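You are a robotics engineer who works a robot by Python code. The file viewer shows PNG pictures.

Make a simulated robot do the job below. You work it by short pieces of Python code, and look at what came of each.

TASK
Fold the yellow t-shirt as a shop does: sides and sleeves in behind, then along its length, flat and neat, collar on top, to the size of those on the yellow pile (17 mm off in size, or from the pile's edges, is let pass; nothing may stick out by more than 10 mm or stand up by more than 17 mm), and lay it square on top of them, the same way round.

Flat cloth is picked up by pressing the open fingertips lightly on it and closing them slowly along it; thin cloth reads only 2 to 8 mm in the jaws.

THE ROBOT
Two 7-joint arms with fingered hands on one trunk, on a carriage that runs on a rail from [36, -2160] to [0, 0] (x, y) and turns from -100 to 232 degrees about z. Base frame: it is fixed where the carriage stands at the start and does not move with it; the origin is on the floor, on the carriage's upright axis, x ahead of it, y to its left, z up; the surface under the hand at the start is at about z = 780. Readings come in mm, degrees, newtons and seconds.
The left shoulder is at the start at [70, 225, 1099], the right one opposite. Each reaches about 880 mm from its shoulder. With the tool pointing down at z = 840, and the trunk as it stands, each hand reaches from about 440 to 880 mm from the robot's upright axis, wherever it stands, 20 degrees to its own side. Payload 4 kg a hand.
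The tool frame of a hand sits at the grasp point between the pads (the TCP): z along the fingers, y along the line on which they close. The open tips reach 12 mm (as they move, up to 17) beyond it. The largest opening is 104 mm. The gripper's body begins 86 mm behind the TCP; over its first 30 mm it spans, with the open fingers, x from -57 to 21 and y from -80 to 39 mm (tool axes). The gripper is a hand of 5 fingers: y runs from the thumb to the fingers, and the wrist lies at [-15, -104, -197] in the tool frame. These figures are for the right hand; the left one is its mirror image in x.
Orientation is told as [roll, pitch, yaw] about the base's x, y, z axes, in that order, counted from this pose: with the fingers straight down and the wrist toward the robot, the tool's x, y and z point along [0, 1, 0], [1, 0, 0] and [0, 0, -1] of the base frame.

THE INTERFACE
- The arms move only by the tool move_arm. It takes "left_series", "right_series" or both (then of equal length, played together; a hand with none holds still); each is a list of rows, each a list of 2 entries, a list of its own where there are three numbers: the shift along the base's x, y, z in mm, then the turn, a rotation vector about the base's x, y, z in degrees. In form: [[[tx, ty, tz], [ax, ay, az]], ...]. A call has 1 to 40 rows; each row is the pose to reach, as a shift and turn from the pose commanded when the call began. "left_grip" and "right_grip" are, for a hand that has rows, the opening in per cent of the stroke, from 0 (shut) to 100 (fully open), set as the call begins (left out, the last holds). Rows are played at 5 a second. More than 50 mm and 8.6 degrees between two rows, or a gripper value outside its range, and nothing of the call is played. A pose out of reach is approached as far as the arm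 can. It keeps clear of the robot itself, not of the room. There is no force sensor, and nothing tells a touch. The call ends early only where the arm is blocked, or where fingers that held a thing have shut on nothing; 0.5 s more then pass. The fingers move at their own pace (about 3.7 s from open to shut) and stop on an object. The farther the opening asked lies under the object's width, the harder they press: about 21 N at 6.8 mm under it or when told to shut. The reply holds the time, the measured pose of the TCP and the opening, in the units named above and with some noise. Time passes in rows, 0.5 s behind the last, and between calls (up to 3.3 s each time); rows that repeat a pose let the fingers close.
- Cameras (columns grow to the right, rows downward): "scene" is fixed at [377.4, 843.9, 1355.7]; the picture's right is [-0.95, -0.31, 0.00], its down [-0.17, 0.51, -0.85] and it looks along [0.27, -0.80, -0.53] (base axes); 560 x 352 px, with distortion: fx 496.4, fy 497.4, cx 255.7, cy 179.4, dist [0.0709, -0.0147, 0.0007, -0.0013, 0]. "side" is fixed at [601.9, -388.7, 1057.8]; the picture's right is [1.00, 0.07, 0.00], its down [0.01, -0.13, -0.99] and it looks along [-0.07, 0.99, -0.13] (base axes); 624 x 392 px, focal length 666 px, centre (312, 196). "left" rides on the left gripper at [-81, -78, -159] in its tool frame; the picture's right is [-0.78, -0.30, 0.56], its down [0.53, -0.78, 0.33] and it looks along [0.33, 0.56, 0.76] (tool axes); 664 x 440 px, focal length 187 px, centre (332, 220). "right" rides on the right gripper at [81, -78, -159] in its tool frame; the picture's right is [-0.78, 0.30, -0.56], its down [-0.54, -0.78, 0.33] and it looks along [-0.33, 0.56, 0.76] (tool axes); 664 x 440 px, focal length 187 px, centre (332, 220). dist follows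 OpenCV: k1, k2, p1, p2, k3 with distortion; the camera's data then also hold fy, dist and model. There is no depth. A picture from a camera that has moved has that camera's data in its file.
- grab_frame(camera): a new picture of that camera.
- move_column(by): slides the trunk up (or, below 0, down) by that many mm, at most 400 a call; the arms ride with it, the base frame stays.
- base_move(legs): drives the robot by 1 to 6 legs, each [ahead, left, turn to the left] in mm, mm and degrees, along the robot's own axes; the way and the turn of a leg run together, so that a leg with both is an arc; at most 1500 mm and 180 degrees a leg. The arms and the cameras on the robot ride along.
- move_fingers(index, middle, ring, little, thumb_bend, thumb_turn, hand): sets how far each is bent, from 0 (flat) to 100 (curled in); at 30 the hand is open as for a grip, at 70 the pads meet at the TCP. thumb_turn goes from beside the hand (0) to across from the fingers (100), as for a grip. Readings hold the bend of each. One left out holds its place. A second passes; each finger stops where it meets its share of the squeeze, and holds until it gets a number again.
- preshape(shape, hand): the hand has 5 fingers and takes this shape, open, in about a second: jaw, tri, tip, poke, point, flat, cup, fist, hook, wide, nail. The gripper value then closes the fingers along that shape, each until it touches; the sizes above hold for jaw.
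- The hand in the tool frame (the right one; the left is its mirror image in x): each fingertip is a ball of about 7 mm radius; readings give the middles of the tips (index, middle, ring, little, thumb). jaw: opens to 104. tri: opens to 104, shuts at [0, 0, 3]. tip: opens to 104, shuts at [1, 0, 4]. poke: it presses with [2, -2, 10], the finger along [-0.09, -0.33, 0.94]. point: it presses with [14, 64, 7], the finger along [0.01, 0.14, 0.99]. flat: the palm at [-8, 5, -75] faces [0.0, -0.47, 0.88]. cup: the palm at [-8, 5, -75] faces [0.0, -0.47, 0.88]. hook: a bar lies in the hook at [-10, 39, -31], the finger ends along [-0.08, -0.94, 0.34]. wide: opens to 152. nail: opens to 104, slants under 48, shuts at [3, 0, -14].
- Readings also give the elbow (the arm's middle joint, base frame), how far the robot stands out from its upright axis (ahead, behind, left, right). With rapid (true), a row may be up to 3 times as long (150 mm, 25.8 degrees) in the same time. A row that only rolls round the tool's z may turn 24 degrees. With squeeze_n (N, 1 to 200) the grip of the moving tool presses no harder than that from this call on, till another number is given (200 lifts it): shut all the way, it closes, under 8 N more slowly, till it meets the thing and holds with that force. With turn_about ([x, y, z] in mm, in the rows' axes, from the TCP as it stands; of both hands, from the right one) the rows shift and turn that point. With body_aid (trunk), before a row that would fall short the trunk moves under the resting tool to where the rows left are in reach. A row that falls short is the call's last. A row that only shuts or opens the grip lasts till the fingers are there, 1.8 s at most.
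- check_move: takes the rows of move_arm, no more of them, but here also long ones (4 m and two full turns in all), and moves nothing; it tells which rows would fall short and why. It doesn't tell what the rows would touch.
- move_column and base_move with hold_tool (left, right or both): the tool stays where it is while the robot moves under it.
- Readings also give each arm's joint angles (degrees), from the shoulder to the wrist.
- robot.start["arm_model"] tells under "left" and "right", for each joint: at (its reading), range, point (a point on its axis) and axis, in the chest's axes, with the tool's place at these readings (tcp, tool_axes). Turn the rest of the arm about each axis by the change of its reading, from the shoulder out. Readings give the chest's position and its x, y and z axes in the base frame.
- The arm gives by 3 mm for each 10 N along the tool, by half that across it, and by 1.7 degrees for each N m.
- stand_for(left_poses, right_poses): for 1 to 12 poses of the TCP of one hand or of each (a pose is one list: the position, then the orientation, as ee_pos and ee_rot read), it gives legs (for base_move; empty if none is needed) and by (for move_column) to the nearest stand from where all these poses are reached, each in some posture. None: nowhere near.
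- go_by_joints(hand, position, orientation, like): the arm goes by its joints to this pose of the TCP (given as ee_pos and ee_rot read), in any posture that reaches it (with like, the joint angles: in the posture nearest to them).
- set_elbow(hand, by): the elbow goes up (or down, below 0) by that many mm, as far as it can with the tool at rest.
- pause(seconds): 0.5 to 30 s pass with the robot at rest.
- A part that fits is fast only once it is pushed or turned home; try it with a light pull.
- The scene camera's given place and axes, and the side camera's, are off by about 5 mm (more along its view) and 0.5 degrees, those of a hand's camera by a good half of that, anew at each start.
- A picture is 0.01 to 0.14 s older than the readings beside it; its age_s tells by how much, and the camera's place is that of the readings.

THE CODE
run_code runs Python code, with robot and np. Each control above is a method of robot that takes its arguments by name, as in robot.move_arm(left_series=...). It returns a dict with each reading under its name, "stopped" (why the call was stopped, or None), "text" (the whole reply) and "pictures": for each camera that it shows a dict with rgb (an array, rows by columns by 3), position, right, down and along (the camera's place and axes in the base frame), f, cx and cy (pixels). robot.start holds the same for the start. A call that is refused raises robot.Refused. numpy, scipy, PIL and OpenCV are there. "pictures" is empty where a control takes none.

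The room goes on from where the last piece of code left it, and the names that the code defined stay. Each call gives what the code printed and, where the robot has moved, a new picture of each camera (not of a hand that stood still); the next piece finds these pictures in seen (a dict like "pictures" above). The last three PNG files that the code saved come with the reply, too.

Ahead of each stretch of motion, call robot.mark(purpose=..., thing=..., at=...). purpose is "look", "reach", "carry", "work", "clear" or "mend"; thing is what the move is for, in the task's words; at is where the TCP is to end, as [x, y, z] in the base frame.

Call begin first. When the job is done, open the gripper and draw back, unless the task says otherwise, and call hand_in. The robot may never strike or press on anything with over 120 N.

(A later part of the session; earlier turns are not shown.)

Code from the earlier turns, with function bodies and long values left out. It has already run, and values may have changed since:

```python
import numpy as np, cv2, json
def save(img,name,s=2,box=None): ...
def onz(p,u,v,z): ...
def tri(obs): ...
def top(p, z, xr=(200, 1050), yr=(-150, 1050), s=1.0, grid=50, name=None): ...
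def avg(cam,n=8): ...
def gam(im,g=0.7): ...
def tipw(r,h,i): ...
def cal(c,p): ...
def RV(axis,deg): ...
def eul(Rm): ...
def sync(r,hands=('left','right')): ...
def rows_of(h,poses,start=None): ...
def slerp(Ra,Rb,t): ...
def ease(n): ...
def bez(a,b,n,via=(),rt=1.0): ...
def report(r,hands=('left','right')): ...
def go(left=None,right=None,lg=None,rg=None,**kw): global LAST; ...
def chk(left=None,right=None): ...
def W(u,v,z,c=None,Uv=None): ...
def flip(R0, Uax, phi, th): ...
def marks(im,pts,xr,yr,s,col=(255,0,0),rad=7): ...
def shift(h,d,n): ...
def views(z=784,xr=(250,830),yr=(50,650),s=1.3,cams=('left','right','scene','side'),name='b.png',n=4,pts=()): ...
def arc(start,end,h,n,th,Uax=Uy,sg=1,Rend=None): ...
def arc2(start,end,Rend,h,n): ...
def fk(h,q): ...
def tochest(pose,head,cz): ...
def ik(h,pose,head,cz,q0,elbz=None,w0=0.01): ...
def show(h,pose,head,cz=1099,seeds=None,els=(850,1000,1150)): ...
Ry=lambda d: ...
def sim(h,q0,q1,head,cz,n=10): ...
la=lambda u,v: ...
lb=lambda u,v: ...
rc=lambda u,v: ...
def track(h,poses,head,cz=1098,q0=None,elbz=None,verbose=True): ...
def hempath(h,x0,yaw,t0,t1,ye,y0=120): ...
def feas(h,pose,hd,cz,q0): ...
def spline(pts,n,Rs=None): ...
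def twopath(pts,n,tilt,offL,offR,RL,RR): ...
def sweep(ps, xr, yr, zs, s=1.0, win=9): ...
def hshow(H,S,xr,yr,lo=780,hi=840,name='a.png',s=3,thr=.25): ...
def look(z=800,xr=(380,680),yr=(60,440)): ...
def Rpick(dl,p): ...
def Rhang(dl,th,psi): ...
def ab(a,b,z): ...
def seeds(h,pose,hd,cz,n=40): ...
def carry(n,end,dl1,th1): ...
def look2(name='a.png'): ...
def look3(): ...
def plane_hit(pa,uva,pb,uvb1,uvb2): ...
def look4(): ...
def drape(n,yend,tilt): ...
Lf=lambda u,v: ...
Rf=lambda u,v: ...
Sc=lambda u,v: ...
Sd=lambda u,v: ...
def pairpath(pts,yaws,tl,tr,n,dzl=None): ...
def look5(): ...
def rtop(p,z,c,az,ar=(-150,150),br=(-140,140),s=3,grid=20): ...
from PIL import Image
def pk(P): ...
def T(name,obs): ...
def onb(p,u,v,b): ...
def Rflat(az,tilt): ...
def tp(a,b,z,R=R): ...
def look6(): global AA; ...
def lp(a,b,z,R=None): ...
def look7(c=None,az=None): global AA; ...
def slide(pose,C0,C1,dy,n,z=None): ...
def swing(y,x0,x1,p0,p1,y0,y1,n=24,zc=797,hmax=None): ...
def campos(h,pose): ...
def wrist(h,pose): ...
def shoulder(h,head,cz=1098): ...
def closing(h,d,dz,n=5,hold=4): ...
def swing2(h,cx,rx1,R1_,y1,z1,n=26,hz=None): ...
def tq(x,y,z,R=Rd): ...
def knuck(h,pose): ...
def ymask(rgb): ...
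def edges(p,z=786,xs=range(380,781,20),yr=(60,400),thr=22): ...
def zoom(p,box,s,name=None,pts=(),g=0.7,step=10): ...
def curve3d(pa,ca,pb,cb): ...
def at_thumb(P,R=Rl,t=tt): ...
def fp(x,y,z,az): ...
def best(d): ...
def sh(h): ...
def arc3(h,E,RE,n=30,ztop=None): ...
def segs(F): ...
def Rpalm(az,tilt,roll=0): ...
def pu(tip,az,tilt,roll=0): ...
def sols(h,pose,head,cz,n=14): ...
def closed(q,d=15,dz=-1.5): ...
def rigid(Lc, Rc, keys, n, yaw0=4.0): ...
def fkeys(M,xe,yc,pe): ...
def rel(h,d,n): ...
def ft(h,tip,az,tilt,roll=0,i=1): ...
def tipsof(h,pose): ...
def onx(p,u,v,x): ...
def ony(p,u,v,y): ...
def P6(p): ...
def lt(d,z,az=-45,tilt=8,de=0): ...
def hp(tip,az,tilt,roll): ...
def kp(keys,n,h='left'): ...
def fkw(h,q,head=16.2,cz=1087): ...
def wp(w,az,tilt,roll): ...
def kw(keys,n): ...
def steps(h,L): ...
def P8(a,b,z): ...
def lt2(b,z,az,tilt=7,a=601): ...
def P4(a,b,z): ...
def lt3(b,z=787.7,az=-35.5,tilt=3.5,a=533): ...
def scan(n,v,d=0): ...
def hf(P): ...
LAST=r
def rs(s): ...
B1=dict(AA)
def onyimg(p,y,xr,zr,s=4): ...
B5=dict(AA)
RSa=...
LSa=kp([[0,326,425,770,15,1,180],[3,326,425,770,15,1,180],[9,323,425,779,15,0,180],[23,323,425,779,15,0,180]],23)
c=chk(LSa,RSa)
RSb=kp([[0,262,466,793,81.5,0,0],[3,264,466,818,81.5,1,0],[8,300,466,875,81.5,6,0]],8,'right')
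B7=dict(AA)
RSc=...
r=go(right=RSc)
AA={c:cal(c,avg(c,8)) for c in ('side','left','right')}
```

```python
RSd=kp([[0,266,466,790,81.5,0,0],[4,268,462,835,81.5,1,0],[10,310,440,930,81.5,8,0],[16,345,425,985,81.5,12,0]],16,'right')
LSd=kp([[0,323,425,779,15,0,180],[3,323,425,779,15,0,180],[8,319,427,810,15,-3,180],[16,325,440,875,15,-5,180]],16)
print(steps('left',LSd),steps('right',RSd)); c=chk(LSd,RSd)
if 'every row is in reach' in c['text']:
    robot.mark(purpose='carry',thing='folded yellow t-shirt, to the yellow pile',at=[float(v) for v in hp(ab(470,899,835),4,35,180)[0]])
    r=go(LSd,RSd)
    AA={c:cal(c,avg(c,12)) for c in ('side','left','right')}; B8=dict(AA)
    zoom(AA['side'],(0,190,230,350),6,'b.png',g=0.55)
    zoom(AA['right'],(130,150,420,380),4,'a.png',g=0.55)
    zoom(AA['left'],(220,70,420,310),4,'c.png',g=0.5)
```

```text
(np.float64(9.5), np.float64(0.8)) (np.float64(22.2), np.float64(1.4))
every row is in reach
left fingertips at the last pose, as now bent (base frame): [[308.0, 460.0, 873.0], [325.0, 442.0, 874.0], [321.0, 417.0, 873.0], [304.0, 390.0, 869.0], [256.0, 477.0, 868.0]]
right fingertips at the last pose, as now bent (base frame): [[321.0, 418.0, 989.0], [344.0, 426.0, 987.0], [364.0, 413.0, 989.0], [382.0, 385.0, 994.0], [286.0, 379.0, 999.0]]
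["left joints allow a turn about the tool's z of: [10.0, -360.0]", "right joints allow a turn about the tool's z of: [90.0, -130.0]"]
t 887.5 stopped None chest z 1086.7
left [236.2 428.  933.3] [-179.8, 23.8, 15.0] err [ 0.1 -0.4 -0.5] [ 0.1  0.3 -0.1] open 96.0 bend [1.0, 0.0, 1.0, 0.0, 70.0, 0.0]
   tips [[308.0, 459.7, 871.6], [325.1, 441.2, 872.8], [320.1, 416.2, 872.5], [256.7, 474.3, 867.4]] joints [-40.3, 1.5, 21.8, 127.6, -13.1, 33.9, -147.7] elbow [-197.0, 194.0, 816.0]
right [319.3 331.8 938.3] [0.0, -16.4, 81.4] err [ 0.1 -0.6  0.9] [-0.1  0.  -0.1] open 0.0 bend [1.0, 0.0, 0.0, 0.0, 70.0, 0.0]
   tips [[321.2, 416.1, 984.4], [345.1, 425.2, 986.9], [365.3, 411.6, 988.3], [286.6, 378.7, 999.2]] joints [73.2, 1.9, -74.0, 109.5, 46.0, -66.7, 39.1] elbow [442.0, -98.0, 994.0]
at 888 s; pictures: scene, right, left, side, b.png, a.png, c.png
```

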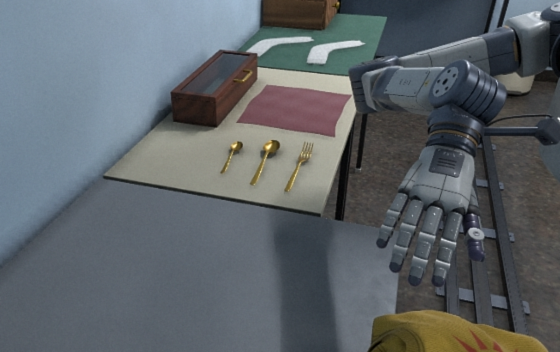

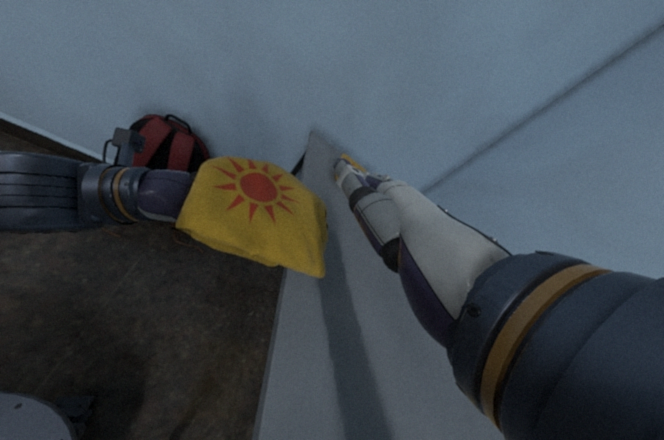

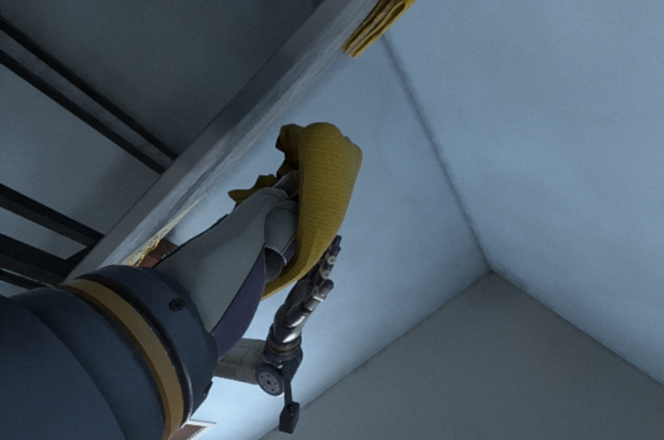

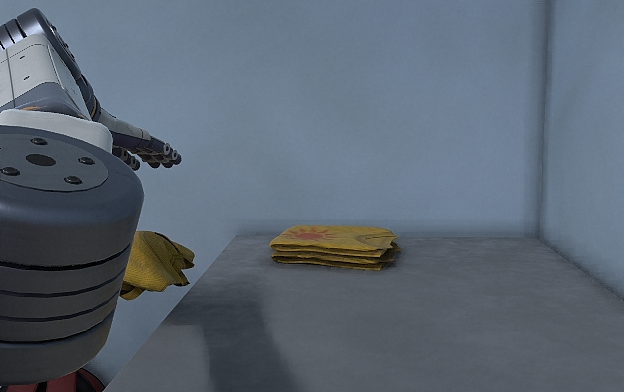

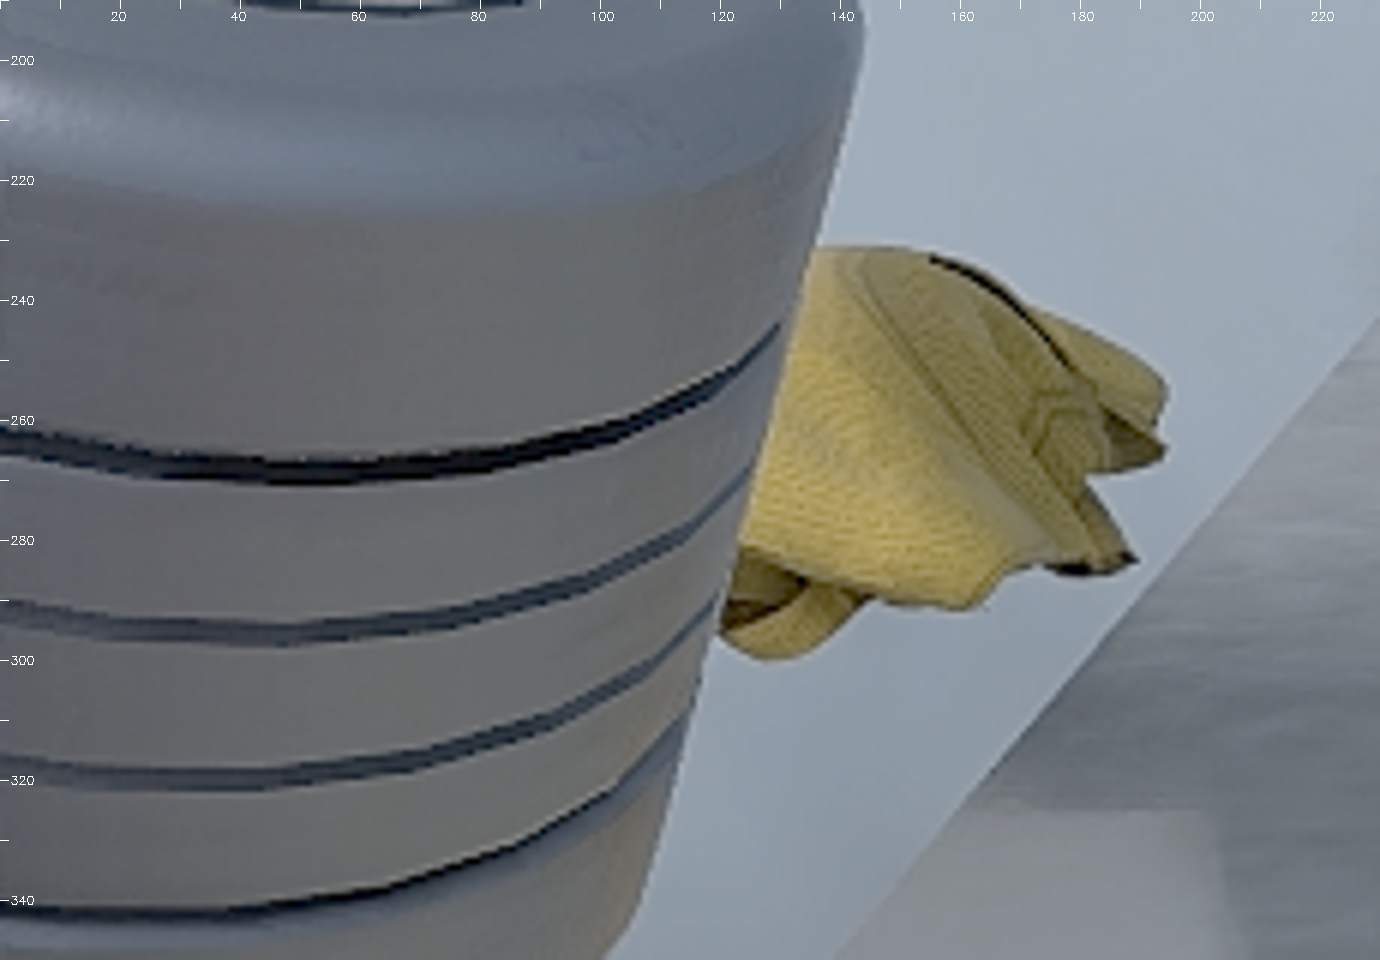

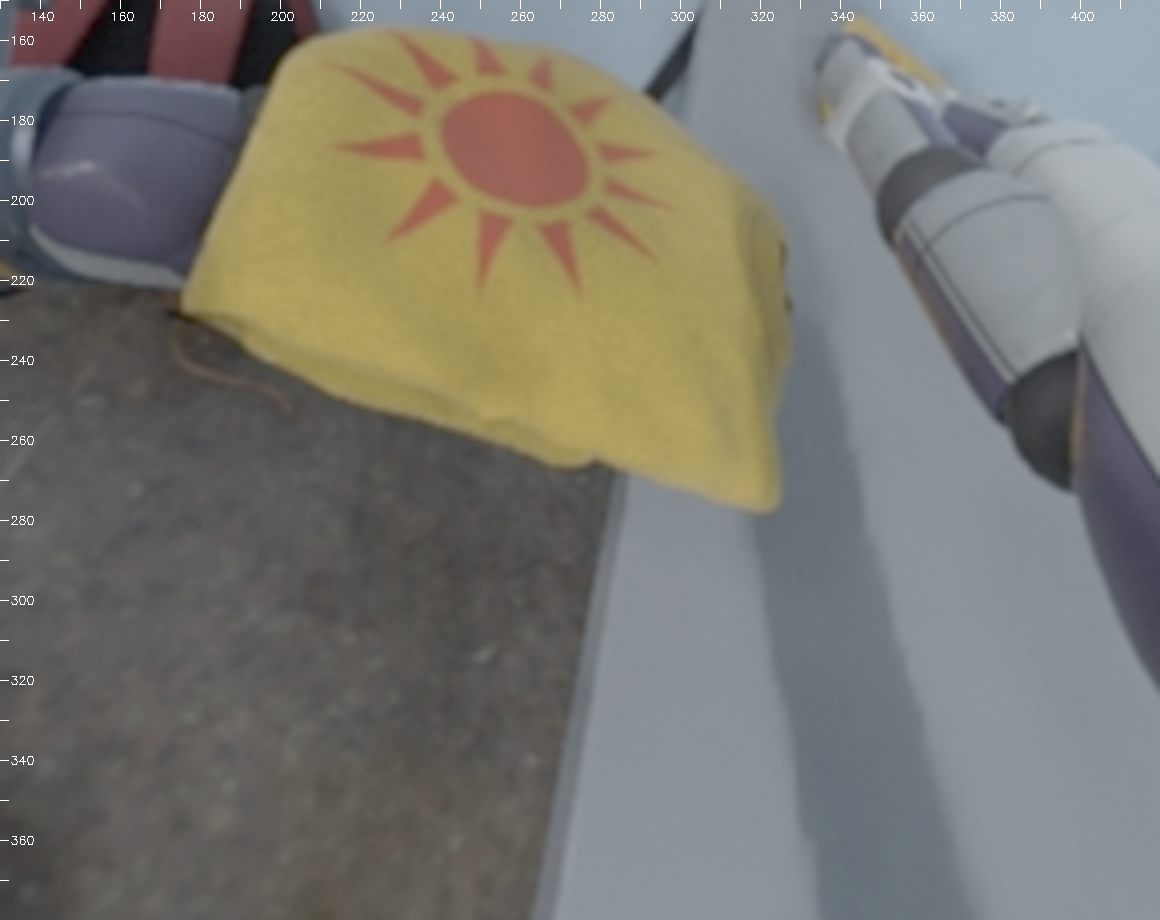

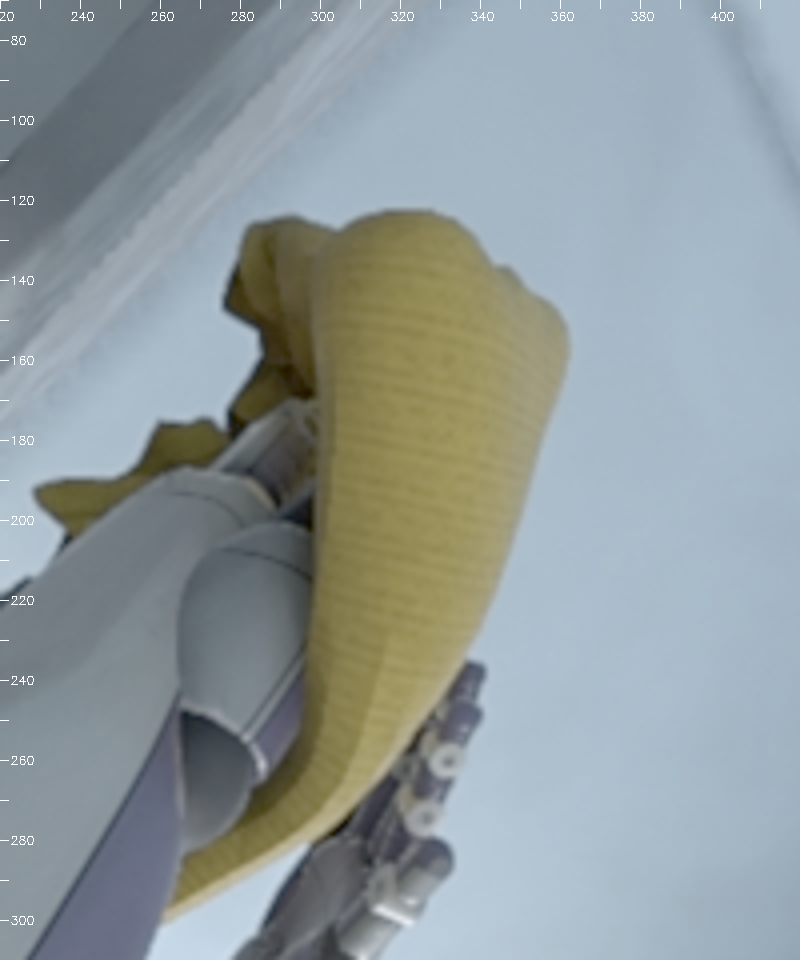

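```python
s,pr=B7['side'],B7['right']
print('neck front',tri([(s,143,309),(pr,348.5,242)]))
print('R tip',tri([(s,193.5,333),(pr,387,298)]))
print('sun',tri([(s,78,310),(pr,291,226)]))
print('L tip',[onz(s,205.5,306,z).round() for z in (786,792,798)])
s,pr,pl_=B8['side'],B8['right'],B8['left']
print('B8 R tip',tri([(s,189.5,283.5),(pl_,228,193)]))
print('B8 R shoulder',tri([(s,161,290),(pr,322,276)]))
print('B8 L tip',tri([(s,194.5,265),(pl_,276,145)]))
print('B8 L sh',tri([(s,194,255),(pl_,282,127)]))
top(dict(pr,rgb=gam(pr['rgb'])),890,(140,420),(300,540),3.5,name='c.png');
zoom(cal('scene',avg('scene',8)),(350,290,560,352),6,'a.png',g=.6);
```

```text
neck front (array([321.28355378, 428.8168019 , 799.69909345]), [array([ 0.9, -2.2]), array([-1.6,  1.4])])
R tip (array([400.36673908, 376.1807756 , 785.5559075 ]), [array([ 0.4, -0.8]), array([-0.6,  0.5])])
sun (array([237.29212085, 416.0475807 , 796.63479364]), [array([-0.7,  0.9]), array([ 1. , -0.7])])
L tip [array([390., 481., 786.]), array([395., 462., 792.]), array([399., 443., 798.])]
B8 R tip (array([401.84642874, 348.44818794, 839.65434995]), [array([-1.6, 12.1]), array([9.3, 3.8])])
B8 R shoulder (array([369.49353161, 357.63705728, 845.65178022]), [array([ 1.9, -2. ]), array([-1.9,  0.9])])
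B8 L tip (array([382.3657065 , 455.68719525, 837.43472604]), [array([-0.2,  9.1]), array([7.6, 5.2])])
B8 L sh (array([374.85251038, 480.74311009, 835.86462047]), [array([-0.5, 15.6]), array([13.5, 10.2])])
at 888 s; pictures: c.png, a.png
```

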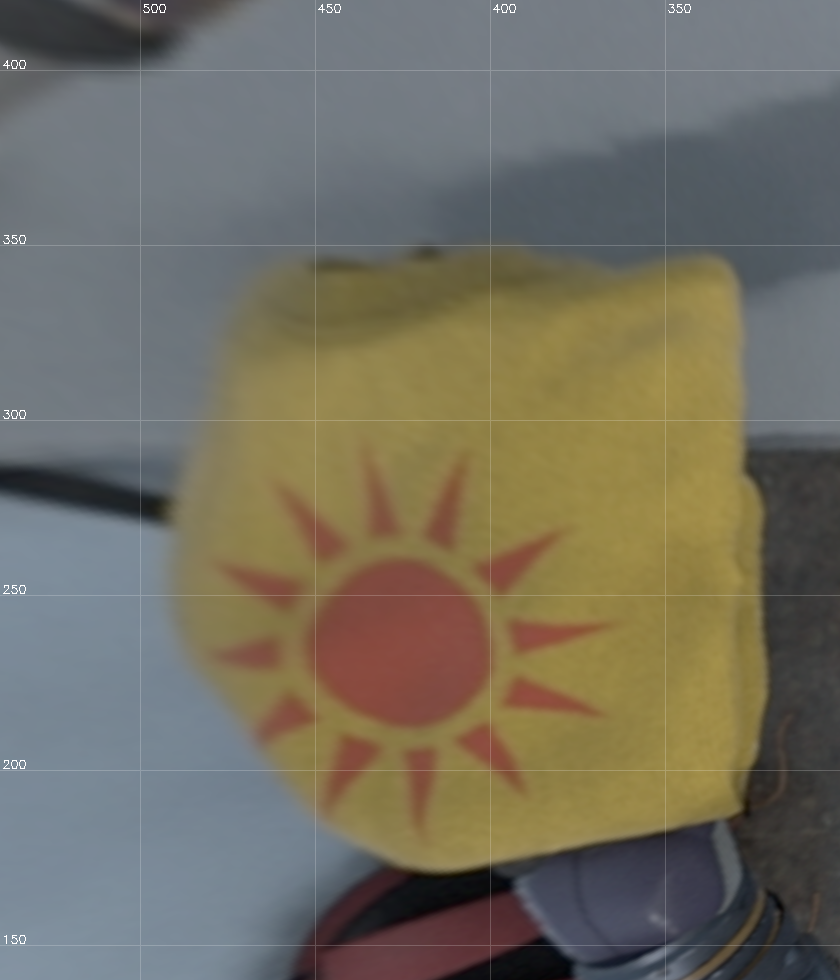

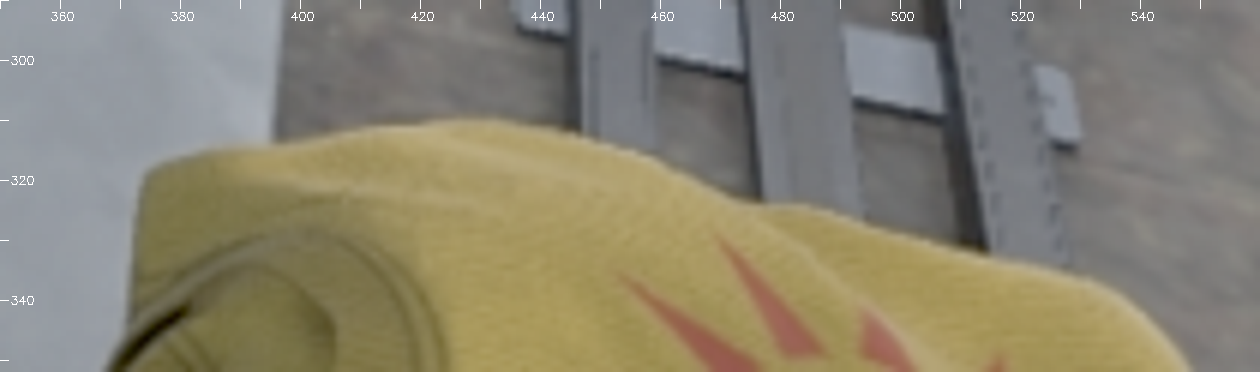

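```python
lay=[hp(ab(492,891,872),3.5,12,180),hp(ab(490,891,850),3.5,22,180),hp(ab(478,891,836),3.5,30,180),hp(ab(470,891,831),3.5,40,180),hp(ab(420,891,831),3.5,50,180),hp(ab(360,891,834),3.5,52,180),hp(ab(300,891,836),3.5,52,180)]
for hd,cz in [(-6,1087),(-6,1030),(-6,1000),(0,1000)]:
    print(hd,cz,[round(np.linalg.norm(wrist('left',p)-shoulder('left',hd,cz))) for p in lay])
def pose6(p): return [float(v) for v in p[0]]+[float(v) for v in eul(p[1])]
print(robot.stand_for(left_poses=[pose6(p) for p in lay])['text'])
LC=kp([[0,325,440,875,15,-5,180],[5,340,500,905,14,-4,180],[12,410,650,925,10,-2,180],[18,465,725,925,7,0,180]],18)
RC=kp([[0,345,425,985,81.5,12,0],[6,385,330,1010,66,16,0],[18,450,-20,1060,25,25,0]],18,'right')
print(steps('left',LC),steps('right',RC)); c=chk(LC,RC)
print(wrist('left',LC[-1]),wrist('right',RC[-1]))
```

```text
-6 1087 [661, 654, 649, 646, 639, 628, 622]
-6 1030 [644, 640, 637, 638, 633, 624, 617]
-6 1000 [638, 634, 632, 635, 633, 624, 617]
0 1000 [640, 636, 634, 637, 634, 623, 614]
legs: None
by: None
(np.float64(28.2), np.float64(0.7)) (np.float64(31.4), np.float64(4.0))
right hand would fall short: row 14, 15, 16, 17, 18 (row 14: joint 4 at its end (1 is at the shoulder); short by 10.0 mm and 1.0 degrees; the last pose is in reach with the trunk moved by -100.0 mm; with body_aid the robot looks for a place from which the rows are in reach)
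left fingertips at the last pose, as now bent (base frame): [[451.0, 747.0, 923.0], [465.0, 727.0, 924.0], [458.0, 703.0, 924.0], [436.0, 678.0, 922.0], [402.0, 769.0, 923.0]]
right fingertips at the last pose, as now bent (base frame): [[429.0, -5.0, 1062.0], [450.0, -19.0, 1062.0], [451.0, -43.0, 1066.0], [441.0, -72.0, 1076.0], [383.0, 6.0, 1086.0]]
[198.54830109 689.05981371 867.85732628] [ 252.41116944 -115.6679942  1225.40791676]
at 888 s; pictures: scene, side
```

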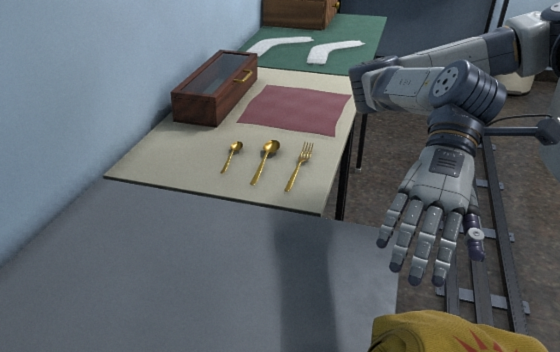

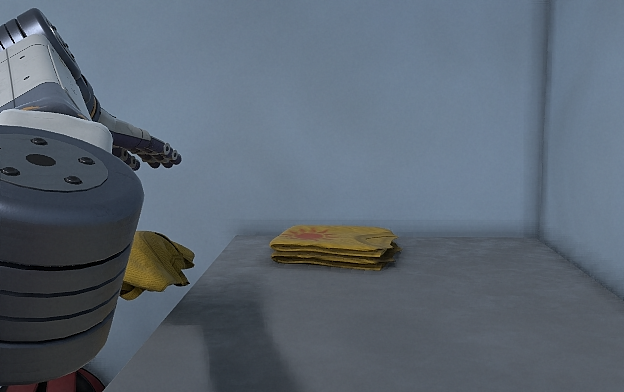

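```python
for p in lay: print(robot.stand_for(left_poses=[pose6(p)])['text'].replace('\n',' '))
for hd,cz in [(0,1030),(-6,1030),(6,1000)]:
    print(hd,cz); o=track('left',LC[::3]+lay,hd,cz=cz,verbose=False)
    for q,e,el in o[5:]: print('  ',q.round(),round(e,1),el.round())
```

```text
legs: [[0.0, 0.0, -15.0]] by: -200.0
legs: None by: None
legs: None by: None
legs: None by: None
legs: None by: None
legs: [[0.0, 0.0, -15.0]] by: 0.0
legs: [] by: 0.0
0 1030
   [ -41.   44.   56.   93.    8.   32. -124.] 0.0 [-74. 473. 846.]
   [  28.   63.    6.   32.  -23.   50. -105.] 0.0 [158. 529. 904.]
   [ 27.  67.  -1.  35. -28.  45. -95.] 0.0 [147. 538. 921.]
   [ 27.  71.  -8.  37. -32.  43. -87.] 0.0 [137. 546. 939.]
   [ 38.  74. -20.  36. -46.  45. -73.] 0.0 [145. 550. 963.]
   [ 37.  81. -25.  40. -51.  50. -62.] 0.0 [122. 559. 992.]
   [ 34.  94. -47.  46. -20.  46. -72.] 0.0 [  76.  565. 1046.]
   [ 41. 102. -67.  50.  -2.  48. -82.] 0.0 [  41.  561. 1076.]
-6 1030
   [ -49.   39.   63.   92.   12.   35. -125.] 0.0 [-67. 463. 858.]
   [ -66.  101.    0.   41.   94.   66. -133.] 7.6 [ 193.  542. 1037.]
   [ -66.  102.   -0.   37.   85.   60. -126.] 0.9 [ 198.  540. 1040.]
   [ -55.  104.  -14.   38.   80.   57. -120.] 0.0 [ 200.  539. 1057.]
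   [ -51.  109.  -26.   38.   76.   55. -110.] 0.0 [ 216.  530. 1080.]
   [ -42.  113.  -45.   40.   73.   58. -103.] 0.0 [ 217.  524. 1110.]
   [ -32.  114.  -61.   46.   76.   63. -106.] 0.0 [ 199.  525. 1130.]
   [ -24.  114.  -75.   49.   80.   70. -110.] 0.0 [ 179.  528. 1138.]
6 1000
   [ -33.   50.   49.   95.    7.   26. -122.] 0.0 [-84. 490. 821.]
   [ -66.  118.    0.   47.  101.   60. -135.] 16.9 [ 168.  546. 1047.]
   [ -66.  119.    0.   44.   91.   54. -128.] 10.4 [ 173.  543. 1049.]
   [ -66.  119.    0.   40.   81.   51. -119.] 4.3 [ 174.  543. 1049.]
   [ -66.  121.   -1.   34.   66.   49. -103.] 0.3 [ 184.  538. 1053.]
   [-56. 123. -15.  37.  57.  51. -94.] 0.0 [ 175.  535. 1084.]
   [-42. 120. -26.  45.  54.  53. -97.] 0.0 [ 138.  540. 1109.]
   [ -29.  118.  -39.   50.   54.   56. -101.] 0.0 [ 101.  544. 1124.]
at 888 s; pictures: scene, side
```

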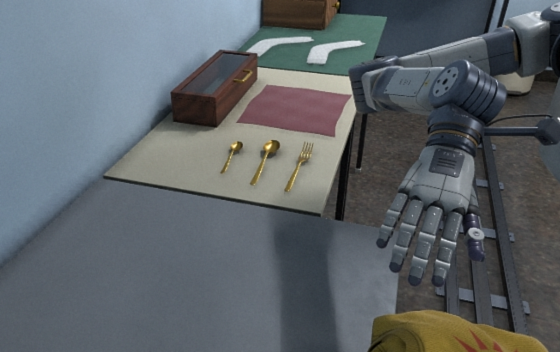

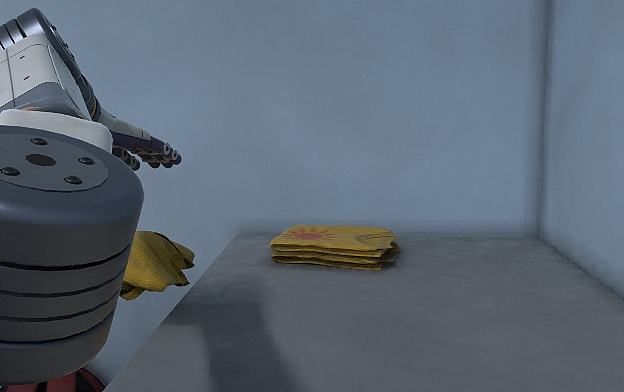

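```python
c=chk(left=LC[2::3]+lay)
RC=kp([[0,345,425,985,81.5,12,0],[6,390,330,1000,66,10,0],[18,520,-10,985,28,8,0]],18,'right')
c=chk(LC,RC); print(wrist('right',RC[-1]))
for hd in (16,10,6,3,0,-3): print(hd,[round(np.linalg.norm(wrist('left',p)-shoulder('left',hd,1010))) for p in lay])
print(LAST['text'])
```

```text
left hand would fall short: row 7, 8, 9, 10, 11 (row 7: the arm is stretched; short by 26.0 mm and 2.0 degrees; another posture of the arm reaches the last pose; with body_aid the robot looks for a place from which the rows are in reach)
left fingertips at the last pose, as now bent (base frame): [[418.0, 860.0, 844.0], [427.0, 838.0, 835.0], [422.0, 815.0, 843.0], [408.0, 792.0, 862.0], [389.0, 886.0, 880.0]]
right hand would fall short: row 12, 13, 14, 15, 16, 17, 18 (row 12: joint 4 at its end (1 is at the shoulder); short by 4.0 mm and 0.0 degrees; the last pose is in reach with the trunk moved by -200.0 mm; with body_aid the robot looks for a place from which the rows are in reach)
left fingertips at the last pose, as now bent (base frame): [[451.0, 747.0, 923.0], [465.0, 727.0, 924.0], [458.0, 703.0, 924.0], [436.0, 678.0, 922.0], [402.0, 769.0, 923.0]]
right fingertips at the last pose, as now bent (base frame): [[498.0, 4.0, 984.0], [520.0, -9.0, 988.0], [521.0, -33.0, 988.0], [511.0, -64.0, 992.0], [447.0, 10.0, 996.0]]
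[ 293.45769052 -134.07890678 1079.0026431 ]
16 [663, 660, 657, 660, 654, 638, 623]
10 [652, 649, 646, 649, 644, 629, 617]
6 [647, 644, 641, 644, 639, 625, 614]
3 [644, 640, 638, 640, 636, 624, 614]
0 [642, 638, 635, 638, 634, 623, 614]
-3 [640, 637, 634, 636, 633, 623, 615]
clock: 887.5
left_ee_pos: [236.2, 428.0, 933.3]
left_ee_rot: [-179.8, 23.8, 15.0]
left_opening: 96.0
left_shape: flat
left_bend: [1.0, 0.0, 1.0, 0.0, 70.0, 0.0]
left_fingertips: [[-11.9, 95.9, -25.2], [10.3, 106.1, -19.3], [33.2, 95.9, -24.0], [54.3, 76.3, -36.8], [-39.2, 55.7, -47.6]]
left_joint angles: [-40.3, 1.5, 21.8, 127.6, -13.1, 33.9, -147.7]
left_elbow: [-197.0, 194.0, 816.0]
right_ee_pos: [319.3, 331.8, 938.3]
right_ee_rot: [0.0, -16.4, 81.4]
right_opening: 0.0
right_shape: flat
right_bend: [1.0, 0.0, 0.0, 0.0, 70.0, 0.0]
right_fingertips: [[10.7, 93.3, -20.6], [-11.5, 106.0, -19.5], [-33.5, 96.4, -23.7], [-55.3, 75.8, -36.3], [39.3, 57.0, -46.7]]
right_joint angles: [73.2, 1.9, -74.0, 109.5, 46.0, -66.7, 39.1]
right_elbow: [442.0, -98.0, 994.0]
left joints allow a turn about the tool's z of: [10.0, -360.0]
right joints allow a turn about the tool's z of: [90.0, -130.0]
trunk travel left (down, up): [-582.0, 358.0]
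robot x, y, heading: [-2.6, -2.8, 16.2]
stands out: [480.0, 740.0, 400.0, 2330.0]
chest position: [0.2, 0.1, 1086.7]
chest axes: [[0.9607, 0.2775, -0.0001], [-0.2775, 0.9607, 0.0], [0.0001, 0.0, 1.0]]
at 888 s; pictures: scene, side
```

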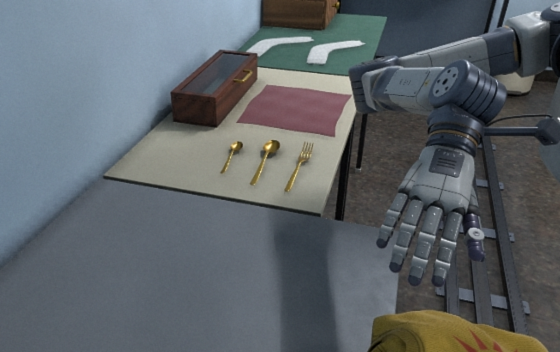

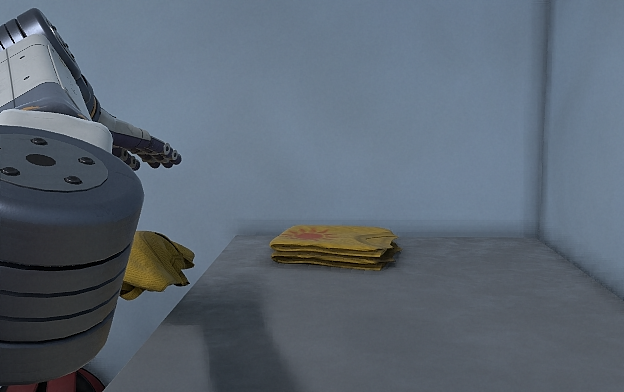

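```python
RC=kp([[0,345,425,985,81.5,12,0],[8,395,325,985,70,11,0],[18,440,205,972,56,10,0]],18,'right')
c=chk(LC,RC)
if 'every row is in reach' in c['text']:
    r=go(LC,RC)
    AA={c:cal(c,avg(c,12)) for c in ('side','left','right')}; B9=dict(AA)
    zoom(AA['side'],(100,150,420,300),4,'b.png',g=0.55)
    save(gam(AA['left']['rgb']),'a.png',2)
```

```text
every row is in reach
left fingertips at the last pose, as now bent (base frame): [[451.0, 747.0, 923.0], [465.0, 727.0, 924.0], [458.0, 703.0, 924.0], [436.0, 678.0, 922.0], [402.0, 769.0, 923.0]]
right fingertips at the last pose, as now bent (base frame): [[414.0, 207.0, 971.0], [439.0, 206.0, 974.0], [452.0, 185.0, 975.0], [457.0, 153.0, 980.0], [366.0, 189.0, 985.0]]
["left joints allow a turn about the tool's z of: [60.0, -70.0]", "right joints allow a turn about the tool's z of: [90.0, -240.0]"]
t 892.4 stopped None chest z 1087.5
left [380.1 726.3 991. ] [-179.9, 28.4, 7.4] err [-0.6 -0.2 -0.4] [ 0.1 -0.1  0.4] open 96.0 bend [1.0, 0.0, 1.0, 0.0, 70.0, 0.0]
   tips [[450.3, 747.5, 923.2], [464.9, 727.0, 923.5], [456.7, 702.8, 924.2], [401.2, 768.7, 922.7]] joints [-1.1, 48.2, 16.7, 77.9, -3.5, 35.3, -123.4] elbow [-52.0, 487.0, 865.0]
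right [377.8 133.4 921.8] [0.2, -18.7, 56.2] err [-0.  -0.5  0.7] [0.3 0.  0.3] open 0.0 bend [1.0, 0.0, 0.0, 0.0, 70.0, 0.0]
   tips [[414.4, 207.3, 971.3], [439.8, 205.2, 974.2], [452.3, 184.3, 975.0], [367.0, 187.6, 984.4]] joints [64.2, 31.9, -69.1, 142.0, 32.6, -82.2, 58.3] elbow [437.0, -278.0, 964.0]
at 893 s; pictures: scene, right, left, side, b.png, a.png
```

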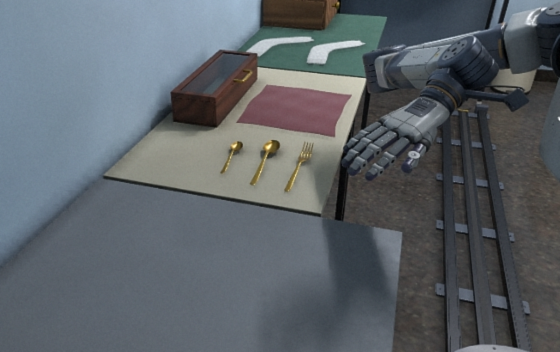

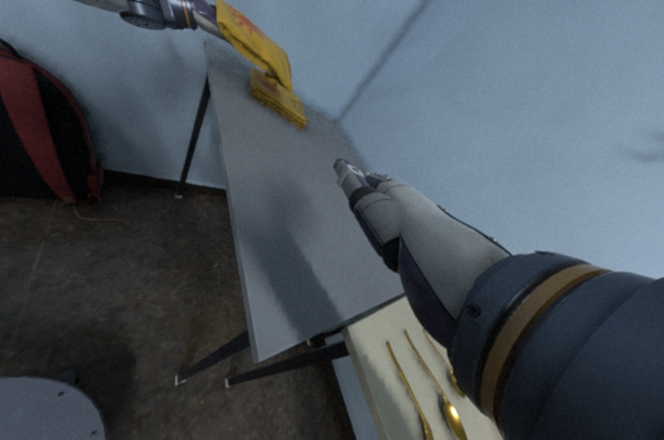

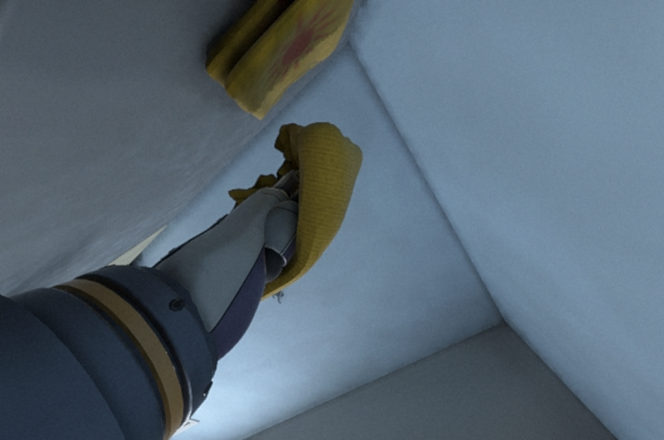

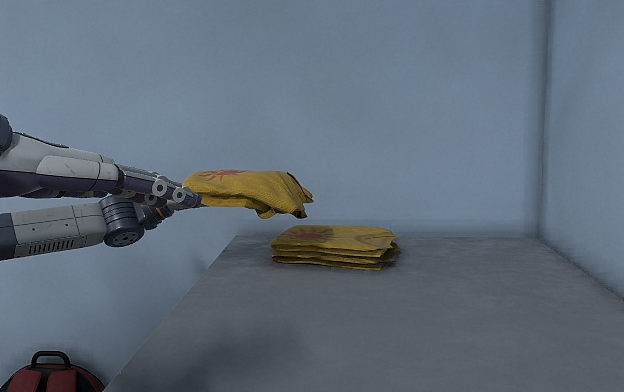

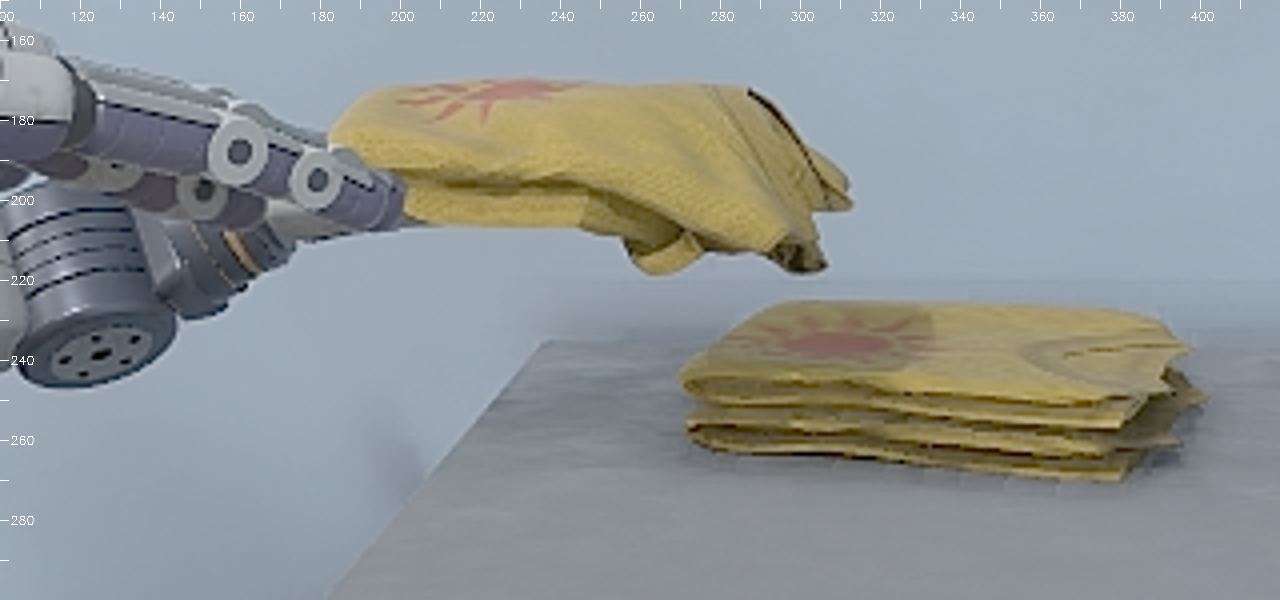

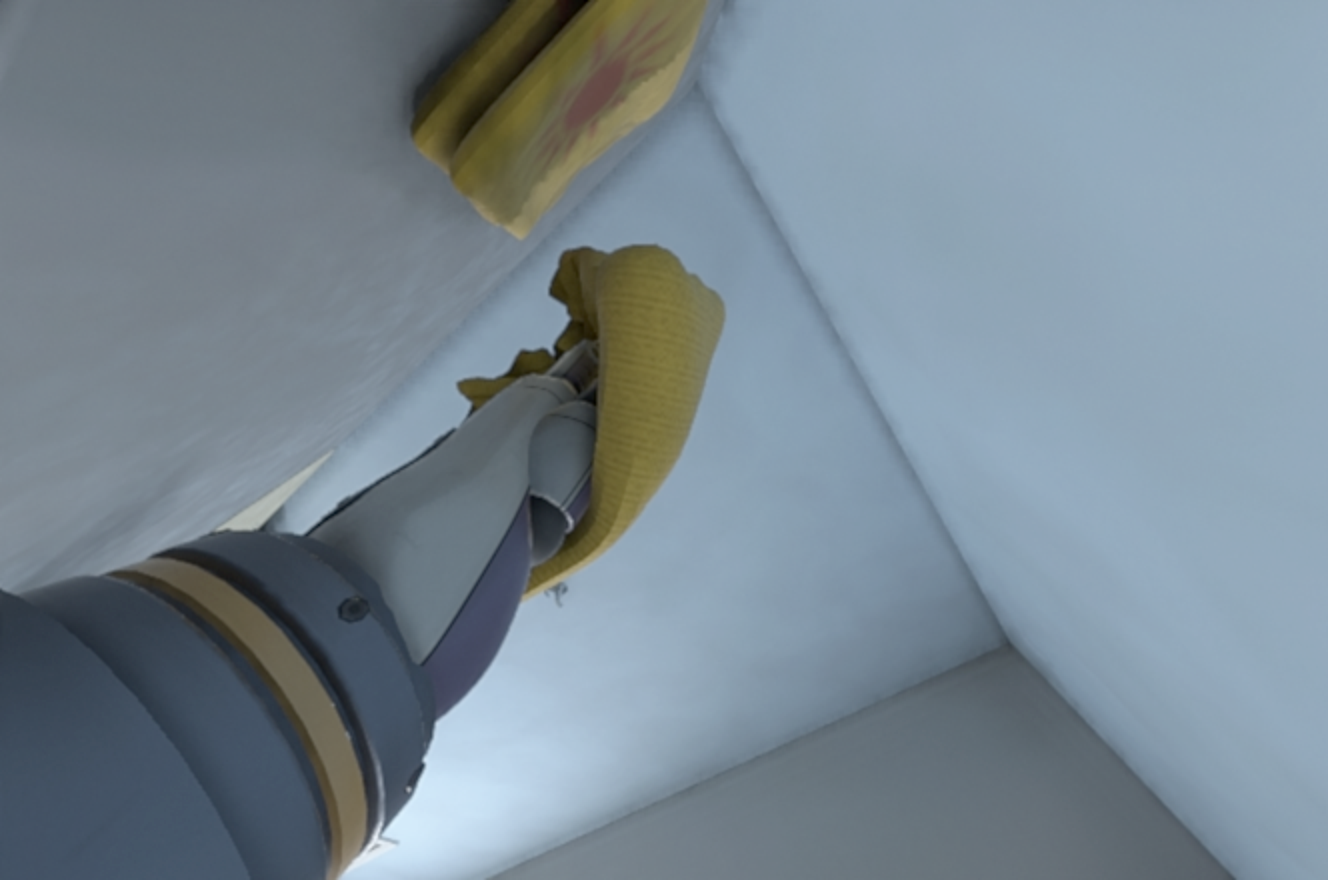

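```python
S1=cal('side',avg('side',30))
zoom(S1,(215,160,325,230),12,'b.png',g=0.5,pts=[tipw(LAST,'left',i) for i in range(4)])
L1=cal('left',avg('left',20)); zoom(L1,(215,110,325,220),10,'a.png',g=0.4)
R1=cal('right',avg('right',20)); zoom(R1,(200,0,320,135),8,'c.png',g=0.55);
```

```text
at 893 s; pictures: b.png, a.png, c.png
```

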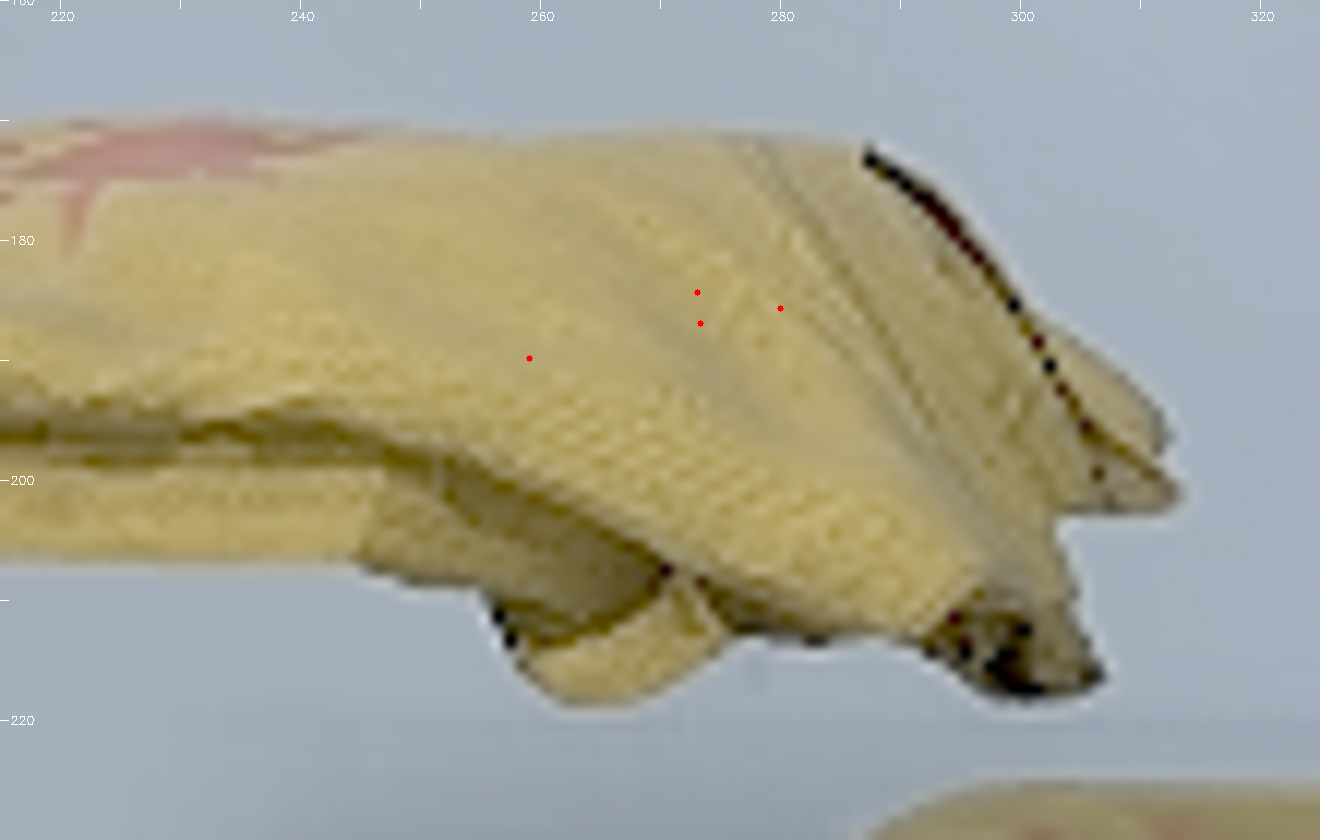

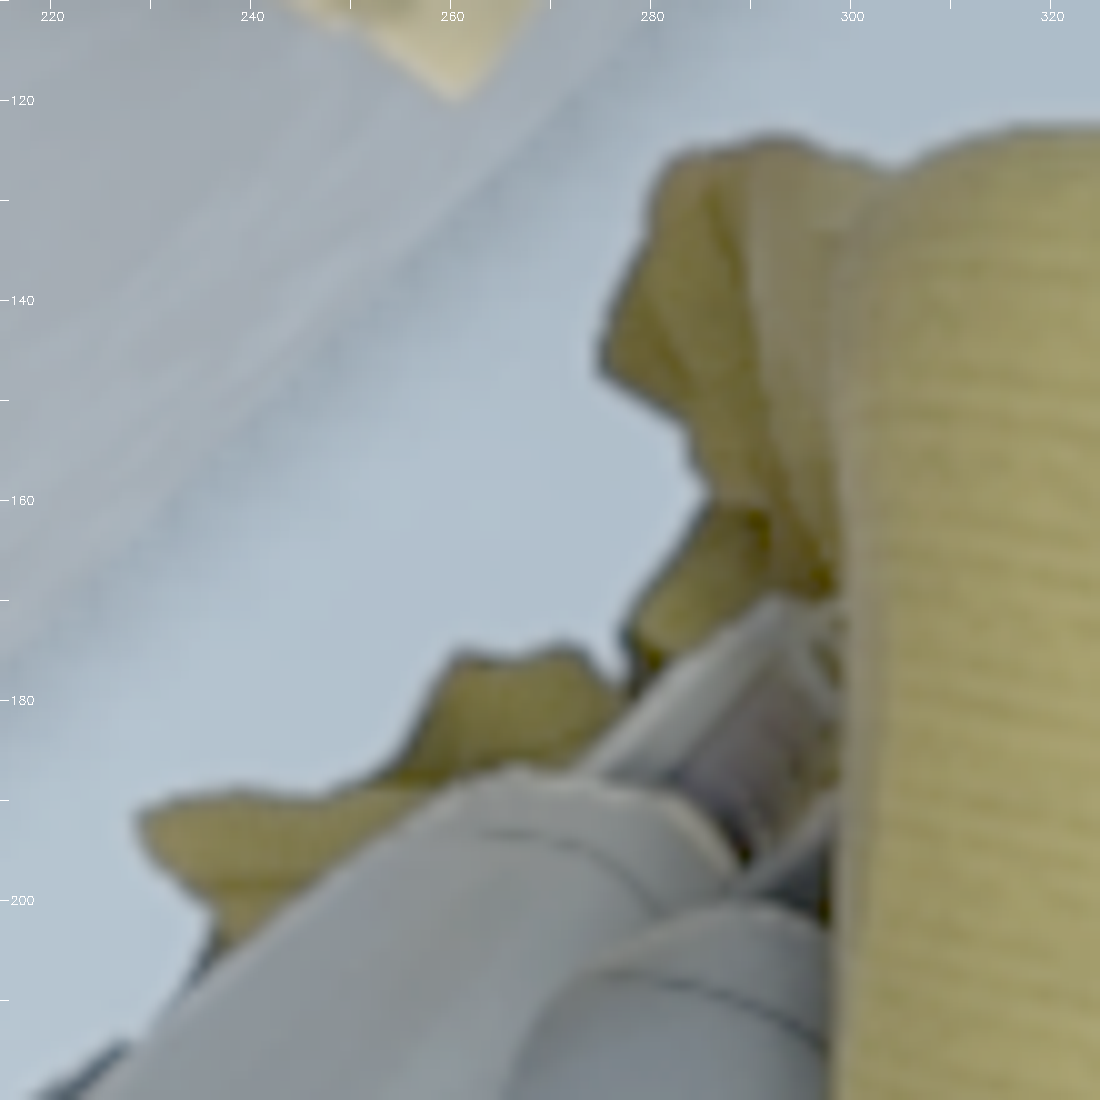

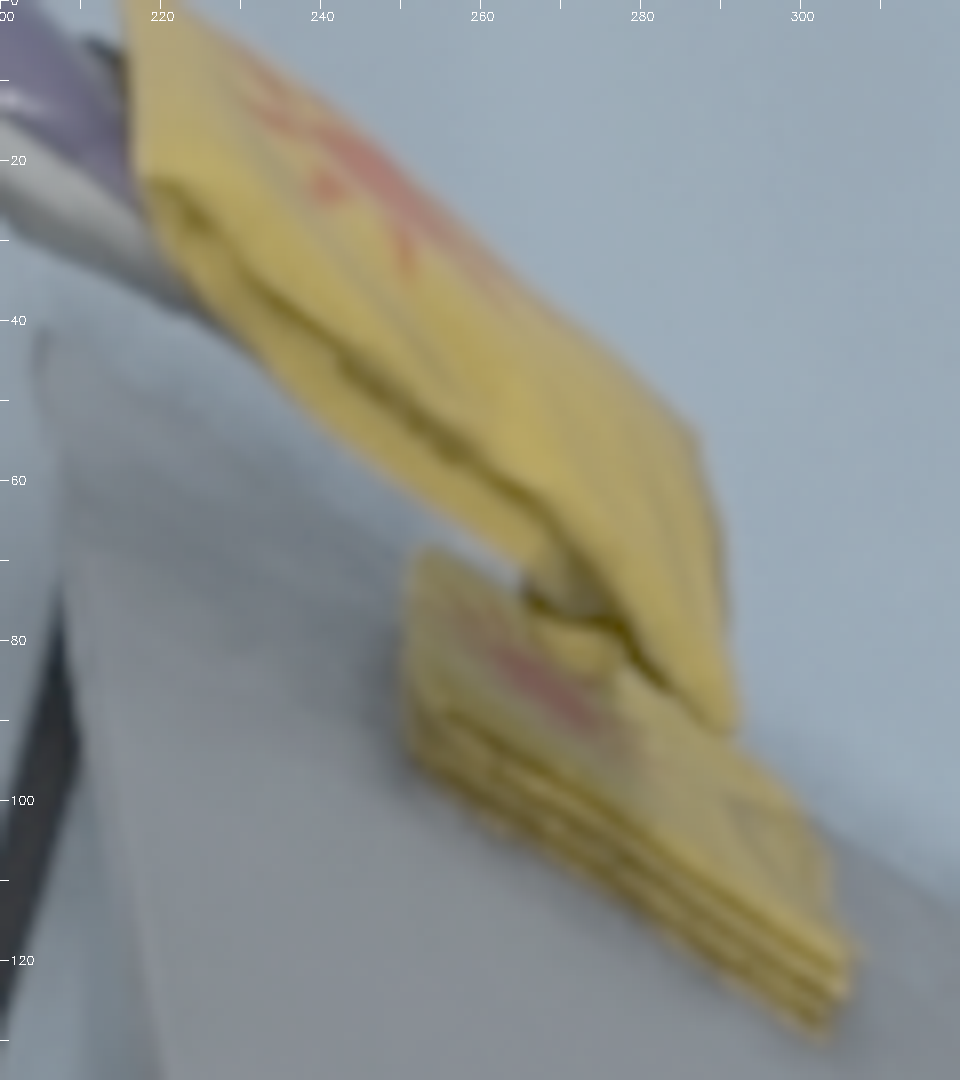

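```python
r=robot.move_column(by=-80,hold_tool='left'); LAST=r; print(r['text'].split('\n')[:1],r['stopped']); 
print({k:r[k] for k in ('left_ee_pos','left_ee_rot','left_joint angles','left_elbow','right_elbow','right_ee_pos','chest position')})
if r['stopped'] is None and abs(r['left_ee_pos'][2]-991)<10:
    r=robot.base_move(legs=[[0,0,-17]],hold_tool='left'); LAST=r; print(r['text'])
sync(r)
```

```text
['clock: 894.9'] None
{'left_ee_pos': [380.3, 726.6, 991.4], 'left_ee_rot': [-179.9, 28.5, 6.9], 'left_joint angles': [-3.4, 56.4, 19.4, 85.5, 0.0, 26.8, -118.1], 'left_elbow': [-67.0, 514.0, 823.0], 'right_elbow': [439.0, -276.0, 887.0], 'right_ee_pos': [378.0, 134.2, 842.0], 'chest position': [0.2, 0.2, 1006.3]}
clock: 898.0
left_ee_pos: [374.7, 729.7, 991.0]
left_ee_rot: [-179.9, 28.5, 7.3]
left_opening: 96.0
left_shape: flat
left_bend: [1.0, 0.0, 1.0, 0.0, 70.0, 0.0]
left_fingertips: [[-11.9, 95.9, -25.2], [10.3, 106.1, -19.3], [33.2, 95.9, -24.0], [54.3, 76.3, -36.8], [-39.2, 55.7, -47.6]]
left_joint angles: [-37.1, 46.9, 58.5, 88.3, -2.4, 32.3, -112.5]
left_elbow: [-50.0, 485.0, 826.0]
right_ee_pos: [399.6, 20.7, 842.2]
right_ee_rot: [0.2, -18.6, 39.2]
right_opening: 0.0
right_shape: flat
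right_bend: [1.0, 0.0, 0.0, 0.0, 70.0, 0.0]
right_fingertips: [[10.7, 93.3, -20.6], [-11.5, 106.0, -19.5], [-33.5, 96.4, -23.7], [-55.3, 75.8, -36.3], [39.3, 57.0, -46.7]]
right_joint angles: [65.1, 31.7, -69.9, 142.1, 32.4, -82.7, 59.5]
right_elbow: [341.0, -390.0, 888.0]
trunk travel left (down, up): [-503.0, 437.0]
robot x, y, heading: [1.4, -1.4, -0.5]
stands out: [500.0, 230.0, 790.0, 2380.0]
chest position: [0.1, 0.3, 1007.5]
chest axes: [[1.0, -0.0079, 0.0], [0.0079, 1.0, -0.0002], [0.0, 0.0002, 1.0]]
at 898 s; pictures: scene, right, left, side
```

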